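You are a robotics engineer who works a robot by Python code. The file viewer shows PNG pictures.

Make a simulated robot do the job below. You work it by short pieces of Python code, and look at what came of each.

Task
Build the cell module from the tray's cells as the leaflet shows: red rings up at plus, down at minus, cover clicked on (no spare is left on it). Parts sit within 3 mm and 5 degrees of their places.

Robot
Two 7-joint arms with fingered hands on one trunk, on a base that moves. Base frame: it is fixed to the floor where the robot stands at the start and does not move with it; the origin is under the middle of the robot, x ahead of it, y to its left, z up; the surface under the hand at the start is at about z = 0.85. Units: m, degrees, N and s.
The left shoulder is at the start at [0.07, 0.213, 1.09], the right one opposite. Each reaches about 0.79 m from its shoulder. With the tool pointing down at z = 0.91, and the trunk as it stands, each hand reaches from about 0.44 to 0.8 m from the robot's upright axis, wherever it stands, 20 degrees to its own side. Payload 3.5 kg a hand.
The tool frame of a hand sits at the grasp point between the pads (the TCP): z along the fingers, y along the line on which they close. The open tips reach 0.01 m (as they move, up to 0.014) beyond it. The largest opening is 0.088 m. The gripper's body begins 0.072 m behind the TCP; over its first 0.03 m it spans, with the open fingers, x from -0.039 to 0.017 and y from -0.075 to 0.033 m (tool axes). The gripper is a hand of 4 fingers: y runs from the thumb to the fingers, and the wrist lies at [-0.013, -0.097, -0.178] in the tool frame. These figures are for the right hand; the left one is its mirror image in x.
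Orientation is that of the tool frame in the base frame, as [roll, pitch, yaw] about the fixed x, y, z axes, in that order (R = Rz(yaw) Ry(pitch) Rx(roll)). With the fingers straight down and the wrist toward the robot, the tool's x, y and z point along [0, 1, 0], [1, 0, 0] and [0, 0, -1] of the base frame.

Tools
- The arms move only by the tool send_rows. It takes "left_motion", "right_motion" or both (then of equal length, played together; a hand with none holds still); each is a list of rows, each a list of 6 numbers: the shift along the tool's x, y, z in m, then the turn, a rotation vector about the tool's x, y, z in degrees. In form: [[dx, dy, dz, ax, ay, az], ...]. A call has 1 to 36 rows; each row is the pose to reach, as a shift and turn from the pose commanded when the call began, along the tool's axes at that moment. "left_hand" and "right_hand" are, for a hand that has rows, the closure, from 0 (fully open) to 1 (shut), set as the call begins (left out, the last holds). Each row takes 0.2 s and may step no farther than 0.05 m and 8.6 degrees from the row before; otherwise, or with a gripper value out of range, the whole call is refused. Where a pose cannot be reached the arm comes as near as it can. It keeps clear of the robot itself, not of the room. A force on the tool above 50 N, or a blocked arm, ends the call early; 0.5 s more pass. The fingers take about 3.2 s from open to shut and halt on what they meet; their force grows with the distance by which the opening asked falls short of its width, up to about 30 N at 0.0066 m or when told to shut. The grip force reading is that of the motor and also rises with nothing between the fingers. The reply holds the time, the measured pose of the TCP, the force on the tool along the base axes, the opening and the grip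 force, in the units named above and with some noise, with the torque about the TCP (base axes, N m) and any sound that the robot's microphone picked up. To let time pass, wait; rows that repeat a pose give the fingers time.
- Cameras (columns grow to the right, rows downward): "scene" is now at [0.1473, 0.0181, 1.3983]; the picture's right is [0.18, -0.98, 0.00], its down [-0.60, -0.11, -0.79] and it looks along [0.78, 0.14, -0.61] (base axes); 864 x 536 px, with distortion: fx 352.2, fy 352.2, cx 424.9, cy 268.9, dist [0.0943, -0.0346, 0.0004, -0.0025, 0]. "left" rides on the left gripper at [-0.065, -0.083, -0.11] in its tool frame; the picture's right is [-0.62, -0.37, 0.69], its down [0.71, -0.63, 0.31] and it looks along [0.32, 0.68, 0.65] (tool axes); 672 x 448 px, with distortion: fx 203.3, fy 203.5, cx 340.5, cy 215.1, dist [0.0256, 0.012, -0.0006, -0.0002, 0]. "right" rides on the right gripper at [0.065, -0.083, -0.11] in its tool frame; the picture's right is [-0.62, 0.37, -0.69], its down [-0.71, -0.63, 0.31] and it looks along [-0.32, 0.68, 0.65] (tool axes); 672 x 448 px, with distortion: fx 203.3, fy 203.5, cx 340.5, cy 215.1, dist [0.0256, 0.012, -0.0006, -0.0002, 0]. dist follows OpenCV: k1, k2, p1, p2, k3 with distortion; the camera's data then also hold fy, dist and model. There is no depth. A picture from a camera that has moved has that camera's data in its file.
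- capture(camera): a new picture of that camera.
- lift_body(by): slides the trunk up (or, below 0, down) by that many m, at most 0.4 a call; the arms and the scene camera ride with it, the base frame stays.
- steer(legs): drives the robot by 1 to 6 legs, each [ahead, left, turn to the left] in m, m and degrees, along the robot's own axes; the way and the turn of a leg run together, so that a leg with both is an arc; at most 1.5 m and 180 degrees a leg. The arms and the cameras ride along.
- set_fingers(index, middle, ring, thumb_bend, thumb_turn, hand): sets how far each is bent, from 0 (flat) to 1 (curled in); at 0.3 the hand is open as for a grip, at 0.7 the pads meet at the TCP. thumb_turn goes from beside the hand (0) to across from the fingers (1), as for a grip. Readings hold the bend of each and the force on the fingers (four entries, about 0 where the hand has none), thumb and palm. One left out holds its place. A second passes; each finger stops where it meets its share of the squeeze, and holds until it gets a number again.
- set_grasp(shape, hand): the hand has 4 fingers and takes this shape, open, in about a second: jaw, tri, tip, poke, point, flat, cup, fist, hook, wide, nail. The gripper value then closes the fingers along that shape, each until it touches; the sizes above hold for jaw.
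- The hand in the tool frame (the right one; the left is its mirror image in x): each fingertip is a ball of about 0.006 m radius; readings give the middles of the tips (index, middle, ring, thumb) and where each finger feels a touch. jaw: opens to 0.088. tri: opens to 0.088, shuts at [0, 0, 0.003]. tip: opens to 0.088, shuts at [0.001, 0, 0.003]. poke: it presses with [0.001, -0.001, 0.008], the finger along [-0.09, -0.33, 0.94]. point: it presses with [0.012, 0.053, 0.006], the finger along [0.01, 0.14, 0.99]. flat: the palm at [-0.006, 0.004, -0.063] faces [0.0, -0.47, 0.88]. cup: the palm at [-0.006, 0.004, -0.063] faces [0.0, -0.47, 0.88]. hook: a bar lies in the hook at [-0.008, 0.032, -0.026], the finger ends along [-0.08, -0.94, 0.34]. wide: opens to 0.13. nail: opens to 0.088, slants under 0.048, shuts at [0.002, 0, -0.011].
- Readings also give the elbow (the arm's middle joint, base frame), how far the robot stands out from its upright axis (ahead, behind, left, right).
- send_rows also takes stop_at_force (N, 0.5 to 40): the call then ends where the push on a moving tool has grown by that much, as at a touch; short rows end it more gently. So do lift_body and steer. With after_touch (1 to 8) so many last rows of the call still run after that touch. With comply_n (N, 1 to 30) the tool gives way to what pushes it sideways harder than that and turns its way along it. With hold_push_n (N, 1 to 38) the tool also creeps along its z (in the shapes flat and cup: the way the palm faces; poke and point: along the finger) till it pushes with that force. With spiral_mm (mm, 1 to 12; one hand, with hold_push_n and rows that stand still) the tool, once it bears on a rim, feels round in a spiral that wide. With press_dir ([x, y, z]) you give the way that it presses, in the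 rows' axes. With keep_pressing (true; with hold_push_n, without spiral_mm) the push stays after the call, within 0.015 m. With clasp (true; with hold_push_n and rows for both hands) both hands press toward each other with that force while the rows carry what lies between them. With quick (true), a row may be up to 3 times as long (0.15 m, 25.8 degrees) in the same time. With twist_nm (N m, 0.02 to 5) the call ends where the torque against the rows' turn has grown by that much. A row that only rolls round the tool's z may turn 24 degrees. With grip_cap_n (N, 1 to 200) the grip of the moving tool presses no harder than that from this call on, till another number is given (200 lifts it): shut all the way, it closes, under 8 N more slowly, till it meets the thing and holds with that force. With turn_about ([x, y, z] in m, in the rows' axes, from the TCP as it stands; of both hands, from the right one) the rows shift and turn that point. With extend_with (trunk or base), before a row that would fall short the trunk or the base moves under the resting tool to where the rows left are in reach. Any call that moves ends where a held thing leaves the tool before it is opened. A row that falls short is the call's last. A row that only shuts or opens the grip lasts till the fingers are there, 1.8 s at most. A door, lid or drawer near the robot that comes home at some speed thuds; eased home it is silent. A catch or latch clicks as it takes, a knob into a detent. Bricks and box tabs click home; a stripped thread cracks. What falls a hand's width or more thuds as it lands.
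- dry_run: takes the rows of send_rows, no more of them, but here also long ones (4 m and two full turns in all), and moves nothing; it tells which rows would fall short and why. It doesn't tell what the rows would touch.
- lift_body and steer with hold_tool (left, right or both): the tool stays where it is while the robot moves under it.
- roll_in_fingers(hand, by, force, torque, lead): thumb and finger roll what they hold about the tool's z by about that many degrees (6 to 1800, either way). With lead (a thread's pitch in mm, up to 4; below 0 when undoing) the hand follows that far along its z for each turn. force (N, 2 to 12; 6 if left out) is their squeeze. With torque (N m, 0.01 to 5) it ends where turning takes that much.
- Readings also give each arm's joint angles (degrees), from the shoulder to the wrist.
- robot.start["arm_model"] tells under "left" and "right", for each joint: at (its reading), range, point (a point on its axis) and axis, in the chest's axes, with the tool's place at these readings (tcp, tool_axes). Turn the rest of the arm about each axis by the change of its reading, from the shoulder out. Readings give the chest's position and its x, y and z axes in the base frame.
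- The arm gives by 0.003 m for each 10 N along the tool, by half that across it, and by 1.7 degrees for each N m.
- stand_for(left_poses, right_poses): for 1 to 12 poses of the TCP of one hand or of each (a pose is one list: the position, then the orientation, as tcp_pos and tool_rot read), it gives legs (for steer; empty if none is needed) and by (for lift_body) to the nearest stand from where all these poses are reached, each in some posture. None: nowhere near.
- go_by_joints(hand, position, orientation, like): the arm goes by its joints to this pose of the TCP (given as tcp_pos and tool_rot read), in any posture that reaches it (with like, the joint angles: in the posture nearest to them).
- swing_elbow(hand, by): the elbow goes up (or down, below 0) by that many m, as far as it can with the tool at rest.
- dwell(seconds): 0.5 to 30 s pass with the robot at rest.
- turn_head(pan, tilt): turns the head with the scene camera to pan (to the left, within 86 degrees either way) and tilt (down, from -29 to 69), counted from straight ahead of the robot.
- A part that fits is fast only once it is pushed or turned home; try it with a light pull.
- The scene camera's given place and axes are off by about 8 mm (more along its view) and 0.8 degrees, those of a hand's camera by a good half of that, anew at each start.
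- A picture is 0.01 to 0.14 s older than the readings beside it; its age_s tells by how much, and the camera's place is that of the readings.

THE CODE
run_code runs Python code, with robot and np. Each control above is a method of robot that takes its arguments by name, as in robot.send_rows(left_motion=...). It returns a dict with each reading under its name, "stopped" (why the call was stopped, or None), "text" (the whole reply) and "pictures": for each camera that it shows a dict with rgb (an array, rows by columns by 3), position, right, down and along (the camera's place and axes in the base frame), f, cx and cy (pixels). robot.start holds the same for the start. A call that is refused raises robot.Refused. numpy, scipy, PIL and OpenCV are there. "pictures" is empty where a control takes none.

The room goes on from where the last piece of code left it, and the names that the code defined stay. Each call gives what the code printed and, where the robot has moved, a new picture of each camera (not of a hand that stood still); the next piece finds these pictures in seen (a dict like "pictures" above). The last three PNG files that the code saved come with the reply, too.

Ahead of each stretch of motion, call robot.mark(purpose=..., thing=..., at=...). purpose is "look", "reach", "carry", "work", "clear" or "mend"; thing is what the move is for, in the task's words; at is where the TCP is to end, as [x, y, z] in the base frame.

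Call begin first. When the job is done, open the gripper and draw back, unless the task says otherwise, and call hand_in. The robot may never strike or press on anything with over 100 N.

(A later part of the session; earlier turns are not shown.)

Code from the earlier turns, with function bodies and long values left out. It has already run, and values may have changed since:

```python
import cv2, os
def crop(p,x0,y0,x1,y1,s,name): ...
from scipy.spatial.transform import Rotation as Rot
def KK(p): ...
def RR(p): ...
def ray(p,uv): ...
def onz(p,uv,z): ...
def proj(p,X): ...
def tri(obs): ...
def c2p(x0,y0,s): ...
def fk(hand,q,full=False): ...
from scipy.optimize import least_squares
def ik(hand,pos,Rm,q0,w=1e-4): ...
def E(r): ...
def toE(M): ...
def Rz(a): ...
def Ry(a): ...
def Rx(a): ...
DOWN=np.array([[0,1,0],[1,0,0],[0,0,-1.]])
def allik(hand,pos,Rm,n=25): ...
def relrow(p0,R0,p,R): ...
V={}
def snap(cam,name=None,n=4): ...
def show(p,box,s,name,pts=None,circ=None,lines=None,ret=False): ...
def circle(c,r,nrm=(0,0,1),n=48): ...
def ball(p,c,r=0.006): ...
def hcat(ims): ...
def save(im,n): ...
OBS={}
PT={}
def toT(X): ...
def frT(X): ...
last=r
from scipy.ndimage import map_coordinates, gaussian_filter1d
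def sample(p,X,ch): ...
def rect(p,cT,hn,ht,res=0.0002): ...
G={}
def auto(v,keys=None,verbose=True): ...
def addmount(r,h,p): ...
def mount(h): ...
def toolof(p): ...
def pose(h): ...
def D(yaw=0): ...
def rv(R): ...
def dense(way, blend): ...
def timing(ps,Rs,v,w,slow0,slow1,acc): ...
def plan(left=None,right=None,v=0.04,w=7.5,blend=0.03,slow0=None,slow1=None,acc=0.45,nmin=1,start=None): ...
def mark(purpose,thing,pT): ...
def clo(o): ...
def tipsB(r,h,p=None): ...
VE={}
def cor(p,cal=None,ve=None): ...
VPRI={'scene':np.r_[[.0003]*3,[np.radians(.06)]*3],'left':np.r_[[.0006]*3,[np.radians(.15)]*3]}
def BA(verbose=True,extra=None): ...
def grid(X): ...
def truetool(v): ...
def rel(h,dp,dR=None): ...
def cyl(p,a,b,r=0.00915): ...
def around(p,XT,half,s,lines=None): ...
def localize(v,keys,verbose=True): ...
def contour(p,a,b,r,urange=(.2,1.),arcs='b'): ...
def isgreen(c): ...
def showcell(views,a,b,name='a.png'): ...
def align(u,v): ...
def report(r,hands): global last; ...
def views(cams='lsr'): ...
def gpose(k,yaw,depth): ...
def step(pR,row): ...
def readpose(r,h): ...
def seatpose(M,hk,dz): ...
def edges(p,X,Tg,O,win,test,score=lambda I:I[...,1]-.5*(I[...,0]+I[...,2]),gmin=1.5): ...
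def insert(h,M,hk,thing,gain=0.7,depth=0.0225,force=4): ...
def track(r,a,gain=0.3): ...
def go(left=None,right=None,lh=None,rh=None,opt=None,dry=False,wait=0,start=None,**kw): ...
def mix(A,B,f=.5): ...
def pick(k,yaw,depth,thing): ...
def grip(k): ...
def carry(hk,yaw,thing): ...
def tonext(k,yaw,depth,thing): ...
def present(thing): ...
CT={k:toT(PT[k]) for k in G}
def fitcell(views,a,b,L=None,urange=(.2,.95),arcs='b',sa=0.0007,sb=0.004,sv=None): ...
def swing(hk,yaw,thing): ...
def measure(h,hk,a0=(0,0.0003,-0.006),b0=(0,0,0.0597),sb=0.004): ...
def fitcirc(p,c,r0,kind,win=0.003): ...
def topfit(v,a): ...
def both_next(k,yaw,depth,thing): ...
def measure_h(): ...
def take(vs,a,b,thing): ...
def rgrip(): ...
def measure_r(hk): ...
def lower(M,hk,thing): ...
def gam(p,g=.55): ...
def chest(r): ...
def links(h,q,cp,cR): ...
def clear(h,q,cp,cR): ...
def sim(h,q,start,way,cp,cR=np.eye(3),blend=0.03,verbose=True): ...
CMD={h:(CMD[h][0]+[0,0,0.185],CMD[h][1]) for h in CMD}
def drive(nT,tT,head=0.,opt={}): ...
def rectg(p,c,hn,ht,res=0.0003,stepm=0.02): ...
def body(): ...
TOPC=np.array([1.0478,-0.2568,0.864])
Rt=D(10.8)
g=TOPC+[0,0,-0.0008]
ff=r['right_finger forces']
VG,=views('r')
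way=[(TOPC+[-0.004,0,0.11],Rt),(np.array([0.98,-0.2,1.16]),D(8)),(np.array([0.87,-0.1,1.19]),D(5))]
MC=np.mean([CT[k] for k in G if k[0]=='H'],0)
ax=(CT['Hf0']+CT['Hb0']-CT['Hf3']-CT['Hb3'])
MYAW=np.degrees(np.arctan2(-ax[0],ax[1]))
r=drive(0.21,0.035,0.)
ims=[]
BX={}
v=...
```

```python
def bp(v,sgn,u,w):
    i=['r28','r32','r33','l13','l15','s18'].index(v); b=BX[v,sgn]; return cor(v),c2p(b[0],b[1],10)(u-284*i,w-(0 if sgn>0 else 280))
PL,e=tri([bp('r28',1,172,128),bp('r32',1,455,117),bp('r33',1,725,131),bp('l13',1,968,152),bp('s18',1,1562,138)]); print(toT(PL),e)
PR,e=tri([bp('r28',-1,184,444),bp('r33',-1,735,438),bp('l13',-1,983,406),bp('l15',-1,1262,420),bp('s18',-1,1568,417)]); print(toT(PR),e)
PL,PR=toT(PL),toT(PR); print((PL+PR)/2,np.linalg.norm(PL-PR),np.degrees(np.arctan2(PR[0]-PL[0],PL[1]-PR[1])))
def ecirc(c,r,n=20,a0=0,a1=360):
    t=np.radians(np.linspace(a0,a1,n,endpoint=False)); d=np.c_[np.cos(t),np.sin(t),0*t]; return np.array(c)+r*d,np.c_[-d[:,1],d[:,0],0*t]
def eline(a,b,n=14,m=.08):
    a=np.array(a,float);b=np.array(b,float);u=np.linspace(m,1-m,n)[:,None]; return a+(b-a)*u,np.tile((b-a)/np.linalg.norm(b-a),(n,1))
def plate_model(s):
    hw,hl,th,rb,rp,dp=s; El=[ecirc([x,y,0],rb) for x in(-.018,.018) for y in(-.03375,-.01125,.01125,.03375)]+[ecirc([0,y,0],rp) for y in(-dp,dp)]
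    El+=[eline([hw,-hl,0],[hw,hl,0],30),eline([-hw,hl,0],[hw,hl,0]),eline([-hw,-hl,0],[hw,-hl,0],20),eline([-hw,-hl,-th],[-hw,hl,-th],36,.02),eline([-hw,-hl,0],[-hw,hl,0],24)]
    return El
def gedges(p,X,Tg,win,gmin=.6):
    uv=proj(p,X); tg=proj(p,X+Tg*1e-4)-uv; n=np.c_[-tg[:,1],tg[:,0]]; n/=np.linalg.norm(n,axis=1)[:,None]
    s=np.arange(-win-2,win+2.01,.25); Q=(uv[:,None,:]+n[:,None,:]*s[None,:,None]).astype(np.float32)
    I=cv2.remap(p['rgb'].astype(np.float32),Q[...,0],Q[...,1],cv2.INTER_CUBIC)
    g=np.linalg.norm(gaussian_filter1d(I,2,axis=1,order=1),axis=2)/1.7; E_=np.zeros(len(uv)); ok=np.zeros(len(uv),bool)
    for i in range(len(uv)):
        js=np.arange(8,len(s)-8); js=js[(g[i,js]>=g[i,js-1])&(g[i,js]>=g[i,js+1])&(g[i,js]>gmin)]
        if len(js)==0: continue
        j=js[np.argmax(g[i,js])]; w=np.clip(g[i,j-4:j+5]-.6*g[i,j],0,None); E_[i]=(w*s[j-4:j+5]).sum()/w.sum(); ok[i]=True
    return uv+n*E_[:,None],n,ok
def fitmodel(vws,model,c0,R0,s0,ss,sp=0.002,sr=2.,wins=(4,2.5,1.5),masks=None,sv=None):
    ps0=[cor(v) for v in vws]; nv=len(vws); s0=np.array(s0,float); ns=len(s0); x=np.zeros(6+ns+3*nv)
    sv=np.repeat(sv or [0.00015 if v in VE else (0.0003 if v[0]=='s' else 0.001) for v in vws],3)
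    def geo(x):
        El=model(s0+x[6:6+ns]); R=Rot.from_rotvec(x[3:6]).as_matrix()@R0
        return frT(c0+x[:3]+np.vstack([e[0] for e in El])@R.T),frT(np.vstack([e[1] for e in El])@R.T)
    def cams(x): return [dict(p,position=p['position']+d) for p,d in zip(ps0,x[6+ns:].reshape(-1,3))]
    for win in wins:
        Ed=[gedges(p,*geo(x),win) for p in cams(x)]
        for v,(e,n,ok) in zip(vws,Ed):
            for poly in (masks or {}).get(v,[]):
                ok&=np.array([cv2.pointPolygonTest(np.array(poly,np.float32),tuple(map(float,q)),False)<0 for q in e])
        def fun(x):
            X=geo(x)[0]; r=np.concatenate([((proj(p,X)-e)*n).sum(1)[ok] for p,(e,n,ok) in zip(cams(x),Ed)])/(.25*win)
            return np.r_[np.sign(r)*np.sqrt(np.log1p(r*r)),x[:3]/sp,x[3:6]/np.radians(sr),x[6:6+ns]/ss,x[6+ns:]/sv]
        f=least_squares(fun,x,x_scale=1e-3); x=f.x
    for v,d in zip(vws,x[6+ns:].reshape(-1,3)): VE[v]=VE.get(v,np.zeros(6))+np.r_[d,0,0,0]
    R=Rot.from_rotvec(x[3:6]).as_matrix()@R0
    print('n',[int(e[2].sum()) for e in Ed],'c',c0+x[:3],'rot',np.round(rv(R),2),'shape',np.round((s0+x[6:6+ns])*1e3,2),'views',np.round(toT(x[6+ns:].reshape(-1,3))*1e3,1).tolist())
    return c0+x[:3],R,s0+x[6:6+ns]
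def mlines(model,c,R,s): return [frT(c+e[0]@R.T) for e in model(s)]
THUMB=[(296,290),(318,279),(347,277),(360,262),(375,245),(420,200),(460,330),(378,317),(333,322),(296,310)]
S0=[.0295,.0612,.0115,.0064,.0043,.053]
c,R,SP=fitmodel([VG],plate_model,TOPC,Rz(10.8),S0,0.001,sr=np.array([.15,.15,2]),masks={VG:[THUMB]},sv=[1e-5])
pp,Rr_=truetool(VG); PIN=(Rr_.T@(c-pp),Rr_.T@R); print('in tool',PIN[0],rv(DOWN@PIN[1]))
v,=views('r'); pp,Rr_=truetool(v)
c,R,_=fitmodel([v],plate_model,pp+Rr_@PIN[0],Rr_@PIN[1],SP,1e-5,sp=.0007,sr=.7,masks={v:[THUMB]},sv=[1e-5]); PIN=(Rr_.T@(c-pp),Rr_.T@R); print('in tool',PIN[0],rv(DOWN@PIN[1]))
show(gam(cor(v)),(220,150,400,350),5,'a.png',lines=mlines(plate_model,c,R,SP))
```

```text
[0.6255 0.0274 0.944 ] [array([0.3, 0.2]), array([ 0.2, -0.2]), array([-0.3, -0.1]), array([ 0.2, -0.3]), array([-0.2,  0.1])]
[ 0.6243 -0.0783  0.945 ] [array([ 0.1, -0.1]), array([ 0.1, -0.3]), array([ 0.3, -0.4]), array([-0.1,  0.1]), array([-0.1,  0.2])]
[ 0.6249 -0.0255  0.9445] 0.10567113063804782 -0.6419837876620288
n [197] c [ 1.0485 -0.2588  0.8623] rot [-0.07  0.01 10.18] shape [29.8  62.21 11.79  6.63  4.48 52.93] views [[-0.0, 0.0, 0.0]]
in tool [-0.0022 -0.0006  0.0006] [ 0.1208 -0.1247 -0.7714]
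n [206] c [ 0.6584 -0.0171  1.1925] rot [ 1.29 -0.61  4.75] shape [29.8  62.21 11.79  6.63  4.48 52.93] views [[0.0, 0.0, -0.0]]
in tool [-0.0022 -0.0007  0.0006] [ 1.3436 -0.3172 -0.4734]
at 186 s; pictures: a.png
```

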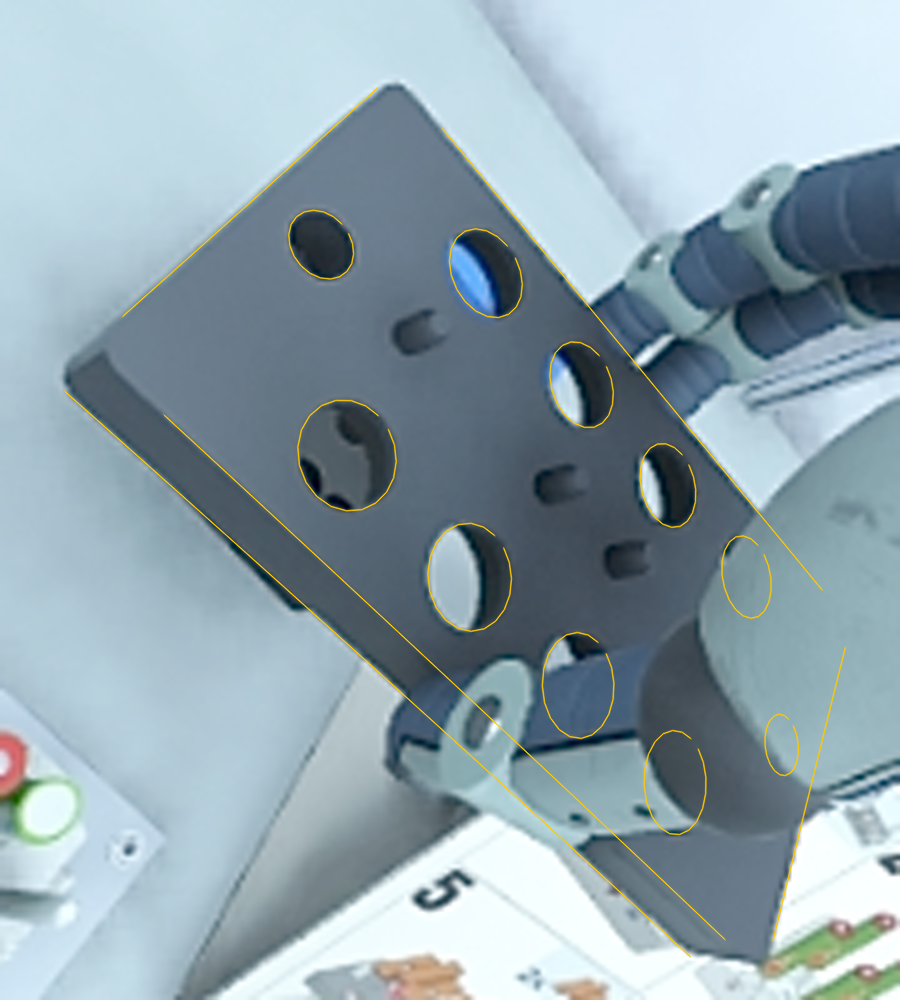

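```python
def gray(im): return im.astype(np.float32).mean(2)
def match(ref,v,c,half=0.008,srch=0.004,res=0.0002):
    T_=gray(rect(cor(ref),c,half,half,res)); p=cor(v); uv=proj(p,frT(c))[0]
    if not(6<uv[0]<p['rgb'].shape[1]-6 and 6<uv[1]<p['rgb'].shape[0]-6): return None,0
    I=gray(rect(p,c,half+srch,half+srch,res)); m=cv2.matchTemplate(I,T_,cv2.TM_CCOEFF_NORMED); y,x=np.unravel_index(m.argmax(),m.shape)
    if not(0<x<m.shape[1]-1 and 0<y<m.shape[0]-1): return None,0
    sub=lambda a,b,c:.5*(a-c)/(a-2*b+c)
    d=np.array([srch-(y+sub(*m[y-1:y+2,x]))*res,srch-(x+sub(*m[y,x-1:x+2]))*res,0]); return proj(p,frT(c+d))[0],m.max()
LM={}
for k in ['scr_fl','scr_fr','scr_bl']:
    c=toT(PT[k])
    for it in range(3):
        obs=[]
        for v in ['r20','r24','r28','r32','r19','r23','r27','r31','r33']:
            uv,sc=match('r24',v,c)
            if sc>.7: obs.append((cor(v),uv))
        X,e=tri(obs); c=toT(X)
    LM[k]=('r24',c); print(k,c,len(obs),np.abs(e).max())
def localize2(v,keys):
    for it in range(2):
        auto(v,keys,False); X=[PT[k] for k in keys if (v,k) in OBS]; U=[OBS[v,k][0] for k in keys if (v,k) in OBS]; nm=[k for k in keys if (v,k) in OBS]
        for k,(ref,c) in LM.items():
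            uv,sc=match(ref,v,c)
            if sc>.7: X.append(frT(c));U.append(uv);nm.append(k)
        if not X: print(v,'no features'); return
        f=least_squares(lambda x:np.r_[((proj(cor(V[v],None,x),X)-np.array(U))/0.2).ravel(),x/VPRI[V[v]['cam']]],np.zeros(6),x_scale=1e-3,loss='soft_l1'); VE[v]=f.x
    print(v,nm,'res',np.round(np.abs(f.fun[:-6]).reshape(-1,2).max(1)*.2,2),np.round(toT(f.x[:3])*1e3,1),np.round(np.degrees(toT(f.x[3:])),2))
MC=np.array([0.6249,-0.0256,0.8812]); MYAW=-0.4
def toolfor(IN,c,R): Rt=R@IN[1].T; return np.array(c)-Rt@IN[0],Rt
w=toolfor(PIN,[MC[0],MC[1],0.9625],Rz(MYAW))
mark('carry','top holder onto the posts',w[0])
r=go(right=[(w[0]+[0,0,0.07],w[1]),w],v=0.03,slow1=(0.02,0.01))
def platenow():
    global PIN
    vs=views('rs'); localize2(vs[0],['CMf0']); pp,Rr_=truetool(vs[0])
    c,R,_=fitmodel([vs[0]],plate_model,pp+Rr_@PIN[0],Rr_@PIN[1],SP,1e-5,sp=.0005,sr=.7,masks={vs[0]:[THUMB]},sv=[1e-5]); PIN=(Rr_.T@(c-pp),Rr_.T@R); print('in tool',PIN[0],rv(DOWN@PIN[1]))
    print('hole-post L',c+R@[0,.0529,-.012]-PL,'R',c+R@[0,-.0529,-.012]-PR)
    p=cor(vs[0]); q=cor(vs[1]); L_=lambda p:mlines(plate_model,c,R,SP)+cyl(p,PL-[0,0,.06],PL,.004)+cyl(p,PR-[0,0,.06],PR,.004)
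    save(hcat([show(gam(p,.7),(170,150,400,360),4,'',lines=L_(p),ret=True),around(gam(q,.7),c,50,8,L_(q))]),'a.png'); return pp,Rr_,c,R
PN=platenow()
```

```text
scr_fl [0.589  0.0588 0.8594] 9 0.9
scr_fr [ 0.5877 -0.1084  0.8614] 9 0.6
scr_bl [0.6658 0.0591 0.8589] 9 0.4
time: 188.3
  right p [ 0.6276 -0.0227  0.9616] z [-0.004 -0.018 -1.   ] F [ 0.1 -0.5 -0.2] open 0.0553 ff [6.5, 6.0, 0.1, 0.0, 12.6, 0.0] q [123. -11.  37. 126.  46.  32.  35.]
    touch [[0.0065, 0.0285, 0.0032], [-0.0071, 0.0289, 0.0027], None, [-0.0014, -0.0306, 0.0037]]
    cam-cmd [ 2.   0.7 -1.4] [ 0.3  -0.08  0.27] read-cmd [ 1.4 -0.3 -1. ] [ 0.34 -0.02  0.12]
r41 ['scr_fl', 'scr_fr', 'scr_bl'] res [0.08 0.07 0.06] [-0.4 -0.1  0.2] [-0.12  0.11 -0.09]
n [201] c [ 0.6262 -0.0257  0.9614] rot [0.4  0.19 0.61] shape [29.8  62.21 11.79  6.63  4.48 52.93] views [[-0.0, 0.0, -0.0]]
in tool [-0.0025 -0.0007  0.0004] [ 1.5577 -0.1668  0.3593]
hole-post L [ 0.0001 -0.0001  0.0058] R [ 0.0024 -0.0002  0.0041]
at 188 s; pictures: scene, right, a.png
```

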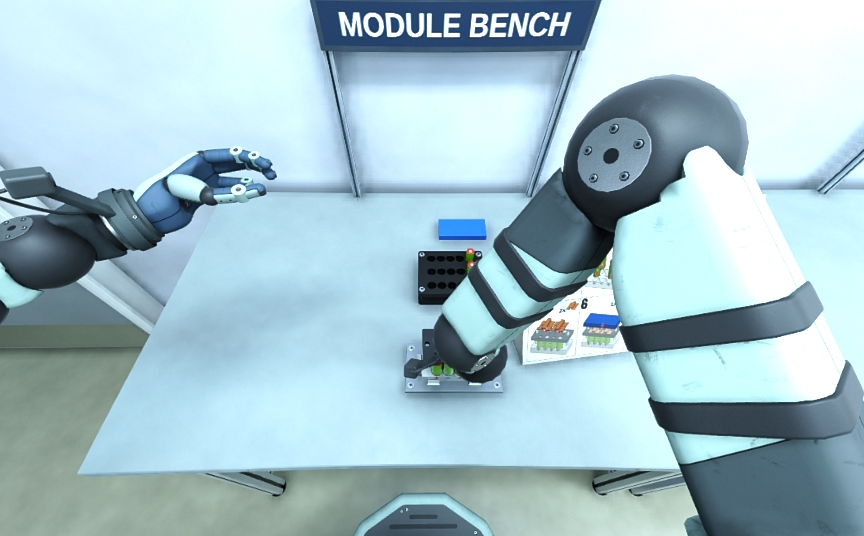

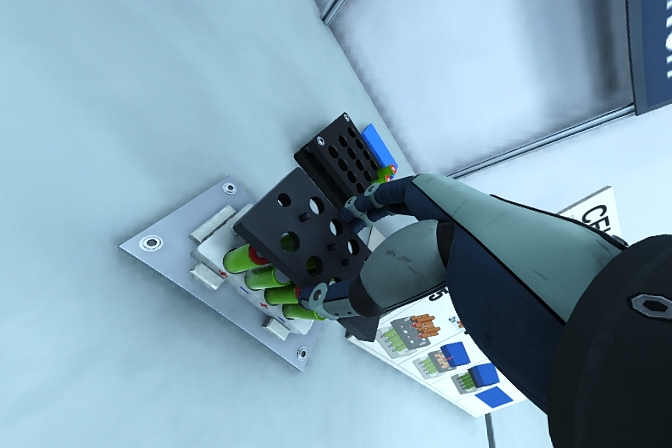

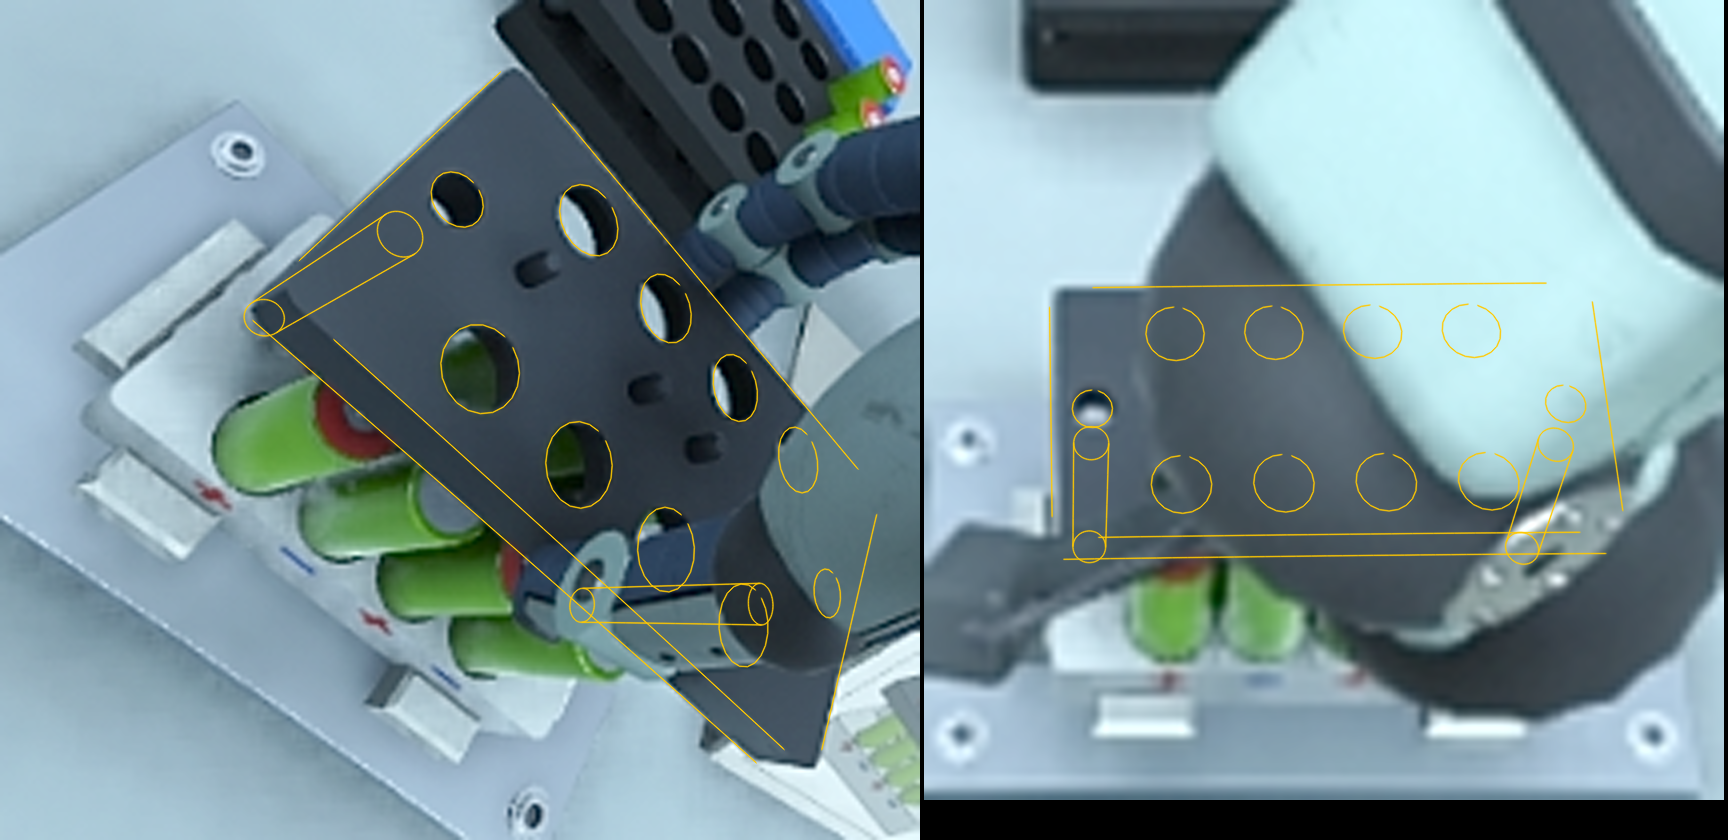

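```python
w1=toolfor(PIN,[MC[0]+0.0002,MC[1],0.9585],Rz(MYAW)); w2=toolfor(PIN,[MC[0]+0.0002,MC[1],0.926],Rz(MYAW))
mark('carry','top holder onto the posts and cells',w2[0]+[0,0,0.004])
r=go(right=[w1,w2],start={'right':PN[:2]},v=0.004,w=1,blend=0.001,slow0=(0.009,0.002),acc=0.8,opt=dict(stop_at_force=5))
print(r['right_torque']); PN=platenow()
```

```text
time: 191.7 | stopped in row 13 (right hand): the force on the tool changed by as much as was asked; the commanded pose now lies on the row's line, as far along as the tool got
  right p [ 0.6267 -0.023   0.9298] z [-0.003 -0.026 -1.   ] F [-0.4 -0.5  1.1] open 0.0543 ff [6.7, 5.9, 0.0, 0.1, 12.7, 0.0] q [115. -11.  36. 122.  50.  35.  36.]
    touch [[0.007, 0.0294, 0.0027], [-0.0069, 0.0294, 0.0041], None, [0.0005, -0.0314, 0.003]]
    cam-cmd [1.6 0.3 0.3] [ 0.14  0.05 -0.09] read-cmd [ 1.4 -1.3 -0.2] [ 0.14  0.09 -0.12]
[-0.04, 0.02, 0.05]
r42 ['scr_fl', 'scr_fr', 'scr_bl'] res [0.06 0.06 0.16] [-0.5 -0.   0. ] [-0.15  0.2  -0.03]
n [201] c [ 0.6248 -0.0254  0.9295] rot [-0.48  0.25 -1.13] shape [29.79 62.21 11.79  6.63  4.47 52.93] views [[0.0, -0.0, -0.0]]
in tool [-0.0021 -0.0009  0.0003] [ 1.1713 -0.1014 -0.1367]
hole-post L [ 0.0003 -0.     -0.027 ] R [-0.0006 -0.0001 -0.0271]
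at 192 s; pictures: scene, right, a.png
```

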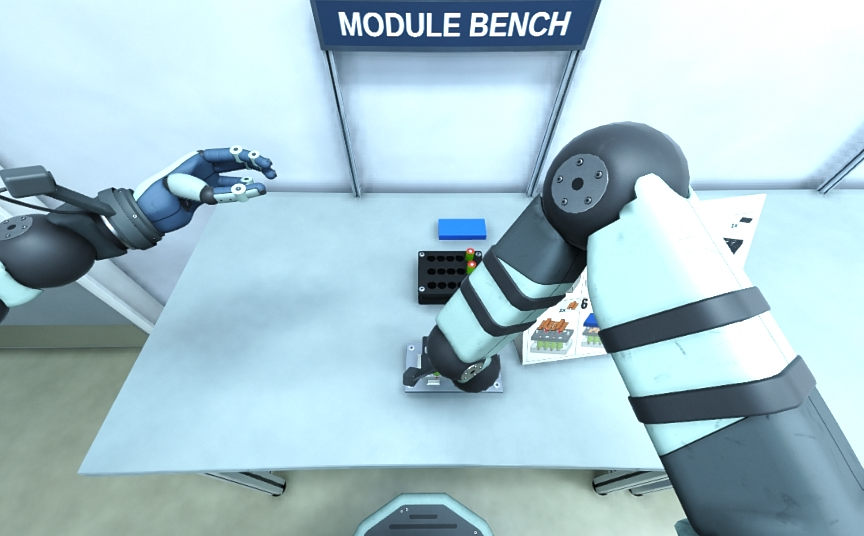

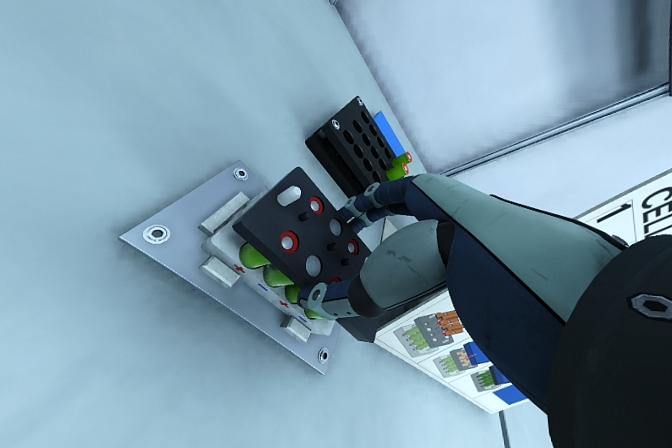

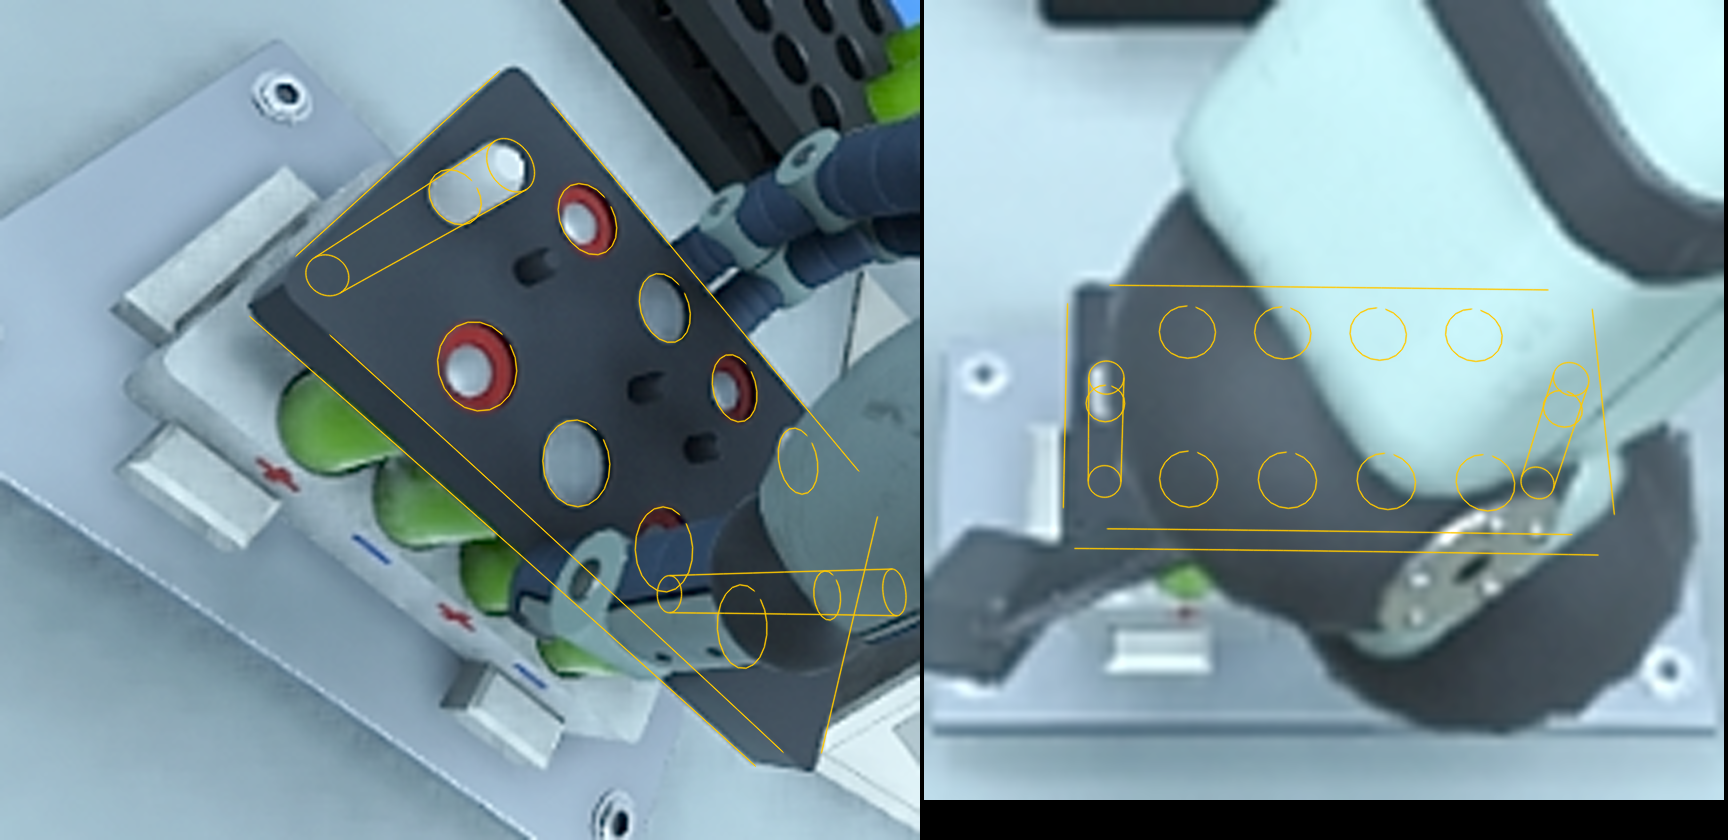

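```python
BA_=np.array([1.021,-0.5905,0.863]);BB_=np.array([0.9425,-0.569,0.863]); YA,YB=-3,29
gA=BA_-D(YA)@[0.0115,0,0]; gB=BB_-D(YB)@[0.0115,0,0]
def family(h,pT,R,cp,cR,n=14):
    out=[]
    for q2 in np.linspace(0,90,n):
        q0=np.array([95,q2,20+q2*.8,70,0,0,0.]); q,e,a=ik(h,cR.T@(pT-cp),cR.T@R,q0,w=1e-5)
        if e<5e-4 and a<.3: out.append((round(clear(h,q,cp,cR)[0],3),clear(h,q,cp,cR)[1],np.round(q).tolist(),np.round(cp+cR@fk(h,q,True)[2][3],2).tolist()))
    return out
for n0,hd in [(0.42,0),(0.46,0),(0.44,-15)]:
    cp=np.array([n0,-0.26,1.274])
    for nm,g_,y in (('A',gA,YA),('B',gB,YB)):
        o=family('right',g_,D(y),cp,Rz(hd),8); print(n0,hd,nm)
        for x in o: print('    ',x)
```

```text
0.42 0 A
     (np.float64(0.01), 'fore', [99.0, 20.0, -1.0, 71.0, -8.0, 8.0, -16.0], [0.77, -0.57, 1.29])
     (np.float64(0.012), 'fore', [98.0, 24.0, 7.0, 71.0, -4.0, 8.0, -23.0], [0.76, -0.59, 1.29])
     (np.float64(0.014), 'fore', [97.0, 29.0, 14.0, 71.0, 1.0, 8.0, -29.0], [0.75, -0.61, 1.28])
     (np.float64(0.016), 'fore', [96.0, 33.0, 22.0, 71.0, 5.0, 8.0, -36.0], [0.74, -0.62, 1.27])
     (np.float64(0.018), 'fore', [94.0, 36.0, 31.0, 71.0, 10.0, 9.0, -42.0], [0.73, -0.64, 1.27])
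     (np.float64(0.02), 'fore', [91.0, 40.0, 39.0, 71.0, 14.0, 9.0, -48.0], [0.73, -0.65, 1.26])
     (np.float64(0.021), 'fore', [88.0, 42.0, 46.0, 70.0, 17.0, 10.0, -53.0], [0.72, -0.66, 1.25])
     (np.float64(0.023), 'fore', [84.0, 44.0, 54.0, 70.0, 20.0, 12.0, -58.0], [0.71, -0.66, 1.24])
0.42 0 B
     (np.float64(0.04), 'cam', [101.0, 25.0, -9.0, 81.0, -34.0, 4.0, -50.0], [0.75, -0.6, 1.3])
     (np.float64(0.04), 'cam', [102.0, 30.0, -2.0, 82.0, -28.0, 2.0, -55.0], [0.74, -0.62, 1.3])
     (np.float64(0.04), 'cam', [102.0, 35.0, 5.0, 83.0, -21.0, -0.0, -61.0], [0.73, -0.64, 1.3])
     (np.float64(0.04), 'cam', [101.0, 41.0, 14.0, 83.0, -14.0, -1.0, -68.0], [0.72, -0.66, 1.29])
     (np.float64(0.04), 'cam', [99.0, 46.0, 23.0, 84.0, -6.0, -2.0, -74.0], [0.7, -0.68, 1.28])
     (np.float64(0.04), 'cam', [95.0, 50.0, 33.0, 84.0, 1.0, -2.0, -80.0], [0.69, -0.69, 1.27])
     (np.float64(0.04), 'cam', [91.0, 54.0, 42.0, 84.0, 6.0, -2.0, -85.0], [0.68, -0.7, 1.26])
     (np.float64(0.04), 'cam', [86.0, 56.0, 51.0, 84.0, 11.0, -2.0, -89.0], [0.67, -0.71, 1.24])
0.46 0 A
     (np.float64(0.024), 'fore', [103.0, 21.0, -4.0, 83.0, -11.0, 16.0, -18.0], [0.8, -0.58, 1.31])
     (np.float64(0.026), 'fore', [103.0, 26.0, 4.0, 83.0, -6.0, 15.0, -25.0], [0.79, -0.6, 1.31])
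     (np.float64(0.027), 'fore', [102.0, 32.0, 12.0, 83.0, -0.0, 15.0, -32.0], [0.78, -0.63, 1.3])
     (np.float64(0.029), 'fore', [100.0, 38.0, 21.0, 83.0, 5.0, 15.0, -39.0], [0.77, -0.65, 1.29])
     (np.float64(0.03), 'fore', [97.0, 43.0, 30.0, 83.0, 10.0, 16.0, -45.0], [0.75, -0.66, 1.28])
     (np.float64(0.032), 'fore', [93.0, 47.0, 39.0, 83.0, 14.0, 17.0, -51.0], [0.74, -0.68, 1.26])
     (np.float64(0.034), 'fore', [89.0, 50.0, 48.0, 82.0, 17.0, 18.0, -56.0], [0.73, -0.69, 1.25])
     (np.float64(0.035), 'fore', [84.0, 52.0, 56.0, 82.0, 20.0, 19.0, -60.0], [0.72, -0.69, 1.24])
0.46 0 B
     (np.float64(0.04), 'cam', [104.0, 27.0, -12.0, 91.0, -36.0, 9.0, -56.0], [0.79, -0.61, 1.31])
     (np.float64(0.04), 'cam', [105.0, 32.0, -5.0, 92.0, -29.0, 7.0, -61.0], [0.77, -0.63, 1.31])
     (np.float64(0.04), 'cam', [106.0, 39.0, 2.0, 93.0, -22.0, 5.0, -67.0], [0.76, -0.66, 1.31])
     (np.float64(0.04), 'cam', [104.0, 46.0, 12.0, 93.0, -13.0, 4.0, -73.0], [0.74, -0.68, 1.3])
     (np.float64(0.04), 'cam', [101.0, 53.0, 23.0, 94.0, -4.0, 3.0, -80.0], [0.72, -0.7, 1.28])
     (np.float64(0.04), 'cam', [96.0, 58.0, 35.0, 94.0, 3.0, 3.0, -86.0], [0.7, -0.72, 1.27])
     (np.float64(0.04), 'cam', [90.0, 62.0, 46.0, 93.0, 9.0, 3.0, -90.0], [0.68, -0.72, 1.25])
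     (np.float64(0.04), 'cam', [84.0, 64.0, 55.0, 93.0, 13.0, 4.0, -93.0], [0.68, -0.73, 1.24])
0.44 -15 A
     (np.float64(-0.001), 'fore', [93.0, 4.0, 6.0, 58.0, -4.0, 0.0, -16.0], [0.73, -0.58, 1.26])
     (np.float64(0.001), 'fore', [93.0, 7.0, 13.0, 58.0, -0.0, 0.0, -22.0], [0.73, -0.59, 1.26])
     (np.float64(0.002), 'fore', [92.0, 10.0, 19.0, 58.0, 4.0, 0.0, -28.0], [0.72, -0.6, 1.26])
     (np.float64(0.004), 'fore', [91.0, 12.0, 26.0, 58.0, 7.0, 1.0, -34.0], [0.72, -0.61, 1.25])
     (np.float64(0.006), 'fore', [89.0, 15.0, 32.0, 58.0, 11.0, 1.0, -40.0], [0.71, -0.62, 1.25])
     (np.float64(0.007), 'fore', [88.0, 17.0, 39.0, 57.0, 14.0, 2.0, -45.0], [0.71, -0.63, 1.24])
     (np.float64(0.009), 'fore', [86.0, 19.0, 45.0, 57.0, 17.0, 3.0, -50.0], [0.7, -0.63, 1.23])
     (np.float64(0.011), 'fore', [84.0, 21.0, 51.0, 57.0, 20.0, 5.0, -55.0], [0.7, -0.64, 1.23])
0.44 -15 B
     (np.float64(0.04), 'cam', [98.0, 9.0, -1.0, 72.0, -29.0, -1.0, -46.0], [0.72, -0.61, 1.29])
     (np.float64(0.04), 'cam', [98.0, 13.0, 6.0, 73.0, -23.0, -3.0, -52.0], [0.71, -0.62, 1.28])
     (np.float64(0.04), 'cam', [97.0, 17.0, 12.0, 74.0, -18.0, -5.0, -58.0], [0.7, -0.64, 1.28])
     (np.float64(0.04), 'cam', [96.0, 21.0, 19.0, 74.0, -12.0, -6.0, -63.0], [0.69, -0.65, 1.28])
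     (np.float64(0.04), 'cam', [94.0, 25.0, 26.0, 74.0, -6.0, -7.0, -69.0], [0.69, -0.66, 1.27])
     (np.float64(0.04), 'cam', [92.0, 28.0, 33.0, 74.0, -1.0, -7.0, -74.0], [0.68, -0.67, 1.26])
     (np.float64(0.04), 'cam', [90.0, 31.0, 40.0, 74.0, 4.0, -7.0, -79.0], [0.67, -0.68, 1.25])
     (np.float64(0.04), 'cam', [88.0, 33.0, 47.0, 74.0, 9.0, -6.0, -83.0], [0.66, -0.69, 1.24])
at 192 s; pictures: none, as the robot has not moved
```

```python
cp0,cR0=body(); p0,R0=CMD['right']; wp=np.array([0.70,-0.075,1.18])
q1=sim('right',last['right_joint angles'],CMD['right'],[(p0+[0,0,0.06],R0),(wp,D(0))],cp0,cR0)
BT={'L':MC+[0,0.0225,0],'R':MC+[0,-0.0225,0]}
def wayto(g,y): return [(np.array([1.02,-0.52,1.16]),D(y*.7)),(np.array([max(g[0],1.0),g[1]-0.01,1.0]),D(y)),(g+[0,0,0.03],D(y))]
def wayback(g,y,k):
    e=np.array([BT[k][0]+.0115,BT[k][1],0.955])
    return [(g+[0,0,0.04],D(y)),(np.array([1.02,-0.56,1.0]),D(y)),(np.array([0.98,-0.18,1.10]),D(45)),(np.array([0.8,-0.03,1.10]),D(70)),(e+[0,0,0.06],D(90)),(e,D(90))]
for n0,t0,hd in [(0.40,-0.25,20),(0.41,-0.25,16)]:
    cp=np.array([n0,t0,1.274]);cR=Rz(hd); s=(cp+cR@cR0.T@(wp-cp0),cR@D(0)); print(n0,t0,hd,s[0]); q=q1
    for g_,y,k in ((gA,YA,'L'),(gB,YB,'R')):
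        w=wayto(g_,y)+[(g_,D(y))]
        if k=='R': w=[(s[0]+[0,0,.06],D(90)),(np.array([0.8,-0.03,1.10]),D(70)),(np.array([0.98,-0.18,1.10]),D(45))]+w[1:]
        q=sim('right',q,s,w,cp,cR,blend=0.08); w=wayback(g_,y,k); q=sim('right',q,(g_,D(y)),w,cp,cR,blend=0.08); s=w[-1]
        T,A,P_,_=fk('right',q,True); print('   cam in chest frame',T+A@[.065,-.085,-.11],'j5',P_[4])
```

```text
right q [151.  18.  44. 119.  47.  -4.   3.] err 0.0000 worst (np.float64(0.071), 'fing', array([ 0.685, -0.065,  1.142])) end 0.080 margin (12, 2) elbow [ 0.441 -0.25   1.515]
0.4 -0.25 20 [ 0.8911 -0.1887  1.1816]
right q [105.  65.  15.  80.   3.  11. -46.] err 0.0000 worst (np.float64(0.022), 'fore', array([ 1.02 , -0.602,  0.863])) end 0.022 margin (5, 1) elbow [ 0.754 -0.629  1.282]
right q [112. -15.  50. 112.  16.  23. -43.] err 0.0000 worst (np.float64(0.022), 'fore', array([ 1.02 , -0.602,  0.865])) end 0.089 margin (8, 2) elbow [ 0.753 -0.247  1.364]
   cam in chest frame [ 0.2164  0.0935 -0.209 ] j5 [ 0.2958  0.0275 -0.0755]
right q [ 165.   97.  -19.   89.   20.   -2. -103.] err 0.0000 worst (np.float64(0.018), 'cam', array([ 0.989, -0.576,  0.982])) end 0.040 margin (5, 1) elbow [ 0.65  -0.697  1.224]
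right q [110.  -7.  50. 122.  17.  29. -47.] err 0.0000 worst (np.float64(0.026), 'cam', array([ 0.965, -0.575,  0.922])) end 0.063 margin (5, 1) elbow [ 0.778 -0.279  1.359]
   cam in chest frame [ 0.201   0.0512 -0.209 ] j5 [ 0.2882 -0.0128 -0.0763]
0.41 -0.25 16 [ 0.9041 -0.2231  1.1816]
right q [103.  59.  16.  81.   3.  12. -44.] err 0.0000 worst (np.float64(0.023), 'fore', array([ 1.02 , -0.602,  0.863])) end 0.023 margin (11, 1) elbow [ 0.757 -0.632  1.284]
right q [113. -20.  51. 110.  15.  22. -42.] err 0.0000 worst (np.float64(0.023), 'fore', array([ 1.02 , -0.602,  0.864])) end 0.089 margin (3, 2) elbow [ 0.746 -0.251  1.365]
   cam in chest frame [ 0.1998  0.1111 -0.209 ] j5 [ 0.2818  0.0497 -0.0756]
right q [112.  72.  11.  91.  -6.  -2. -83.] err 0.0000 worst (np.float64(0.018), 'cam', array([ 0.989, -0.576,  0.982])) end 0.040 margin (3, 2) elbow [ 0.706 -0.678  1.283]
right q [113. -14.  50. 120.  14.  28. -45.] err 0.0000 worst (np.float64(0.026), 'cam', array([ 0.965, -0.575,  0.922])) end 0.063 margin (9, 2) elbow [ 0.764 -0.277  1.369]
   cam in chest frame [ 0.1874  0.0679 -0.209 ] j5 [ 0.2764  0.0096 -0.0758]
at 192 s; pictures: none, as the robot has not moved
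```

```python
mark('clear','top holder',wp)
r=go(right=[(p0+[0,0,0.06],R0),(wp,D(0))],rh=clo(0.078),wait=2,blend=0.03,slow0=(0.015,0.012))
vs=views('rs'); VP=vs
mark('reach','first busbar',[0.90,-0.215,1.18])
r=drive(0.405,-0.25,17.); print(body())
r=robot.set_grasp(shape='tip',hand='right'); report(r,['right']); print(r['right_fingertips'])
vs=views('rs'); VQ=vs
save(hcat([rectg(gam(cor(v),.7),[MC[0],MC[1],0.9295],.05,.075) for v in VP]),'a.png')
```

```text
time: 195.6
  right p [ 0.7019 -0.0752  1.1787] z [-0.006 -0.001 -1.   ] F [-0.2  0.9  0.1] open 0.0784 ff [0.0, 0.0, 0.0, 0.1, 0.0, 0.0] q [152.  18.  43. 119.  46.  -4.   3.]
    cam-cmd [ 1.9 -0.2 -1.3] [-0.07  0.34  0.05] read-cmd [ 2.2 -0.5 -2.2] [-0.1  0.3  0.2]
time: 198.3
  left p [0.7902 0.0646 1.2847] z [ 0.285 -0.959 -0.003] F [-0.8 -0.2  1. ] open 0.0209 ff [0.0, 0.0, 0.1, 0.0, 0.1, 0.0] q [ 86.  88.  94. 124.   0. -17.  -0.]
  right p [ 0.8963 -0.2071  1.179 ] z [-0.007 -0.002 -1.   ] F [-0.7 -0.3 -0.3] open 0.0784 ff [0.1, 0.0, 0.0, 0.0, 0.0, 0.0] q [152.  18.  43. 119.  46.  -4.   3.]
base [ 0.3974 -0.2438  0.    ] 16.7
(array([ 0.4007, -0.24  ,  1.2741]), array([[ 0.9577, -0.2877,  0.0029],
       [ 0.2877,  0.9577,  0.0011],
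       [-0.0031, -0.0002,  1.    ]]))
time: 199.2
  right p [ 0.8958 -0.2042  1.1794] z [-0.004 -0.003 -1.   ] F [ 0.5 -0.2 -0.6] open 0.0879 ff [0.0, 0.1, 0.1, 0.0, 0.0, 0.0] q [152.  18.  43. 119.  46.  -4.   3.]
[[0.0014, 0.0502, 0.0021], [-0.0081, -0.0026, -0.0379], [-0.0214, -0.0069, -0.0463], [-0.0002, -0.0499, 0.0011]]
at 199 s; pictures: scene, right, left, a.png
```

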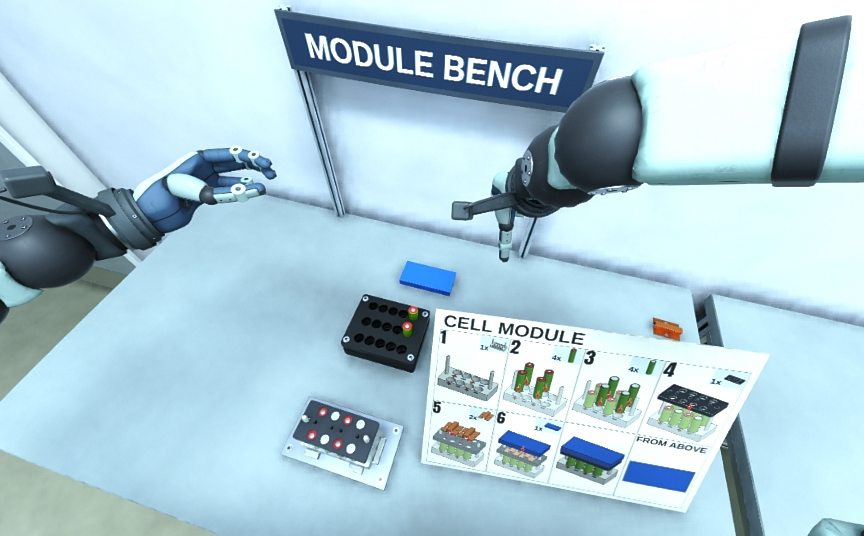

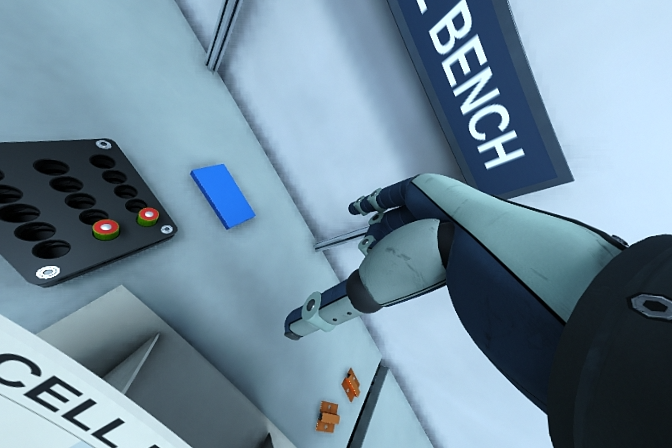

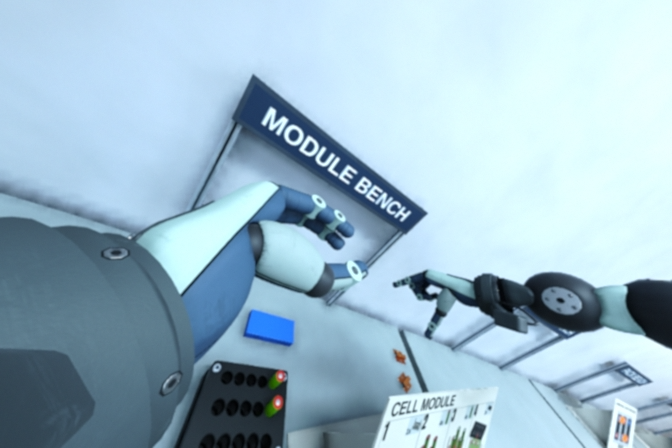

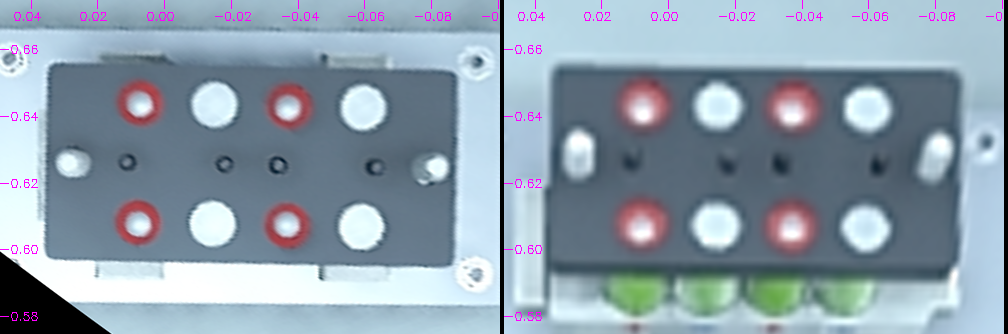

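```python
for h in CMD: CMD[h]=mix(pose(h),readpose(last,h))
cp,cR=body(); print(cp)
way=[(np.array([1.0,-0.33,1.10]),D(8)),(np.array([1.025,-0.59,1.0]),D(YA)),(gA+[0,0,0.035],D(YA))]
q=sim('right',last['right_joint angles'],CMD['right'],way+[(gA,D(YA))],cp,cR,blend=0.07)
mark('reach','first busbar',way[-1][0])
r=go(right=way,rh=clo(0.024),blend=0.07,v=0.035,slow1=(0.03,0.015)); print(r['right_fingertips'],clear('right',r['right_joint angles'],*body()))
vs=views('rsl'); VB=vs
save(hcat([show(V[vs[0]],(230,200,400,360),5,'',ret=True)]+[rectg(cor(vs[0]),[0.99,-0.59,0.853],.09,.07,0.00025)]),'a.png')
p=cor(vs[2]); save(around(p,[0.9,-0.58,1.0],80,6),'b.png')
```

```text
[ 0.4003 -0.2388  1.2733]
right q [103.  58.  13.  77.   0.   9. -42.] err 0.0000 worst (np.float64(0.017), 'fore', array([ 1.02 , -0.602,  0.864])) end 0.017 margin (19, 1) elbow [ 0.754 -0.613  1.283]
time: 204.1
  right p [ 1.0208 -0.6017  0.8968] z [ 0.001 -0.001 -1.   ] F [-0.5 -0.5 -0.1] open 0.0231 ff [0.0, 0.0, 0.0, 0.0, 0.1, 0.0] q [114.  61.   9.  83.   5.   9. -45.]
    cam-cmd [ 0.4  0.2 -1.2] [-0.08 -0.03  0.04] read-cmd [-0.2 -0.6 -1. ] [ 0.09 -0.11 -0.1 ]
[[0.0001, 0.0184, 0.0032], [-0.0074, -0.0023, -0.0398], [-0.0208, -0.0061, -0.0459], [-0.0003, -0.0185, 0.0028]] (np.float64(0.03036359727562675), 'fore')
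at 204 s; pictures: scene, right, a.png, b.png
```

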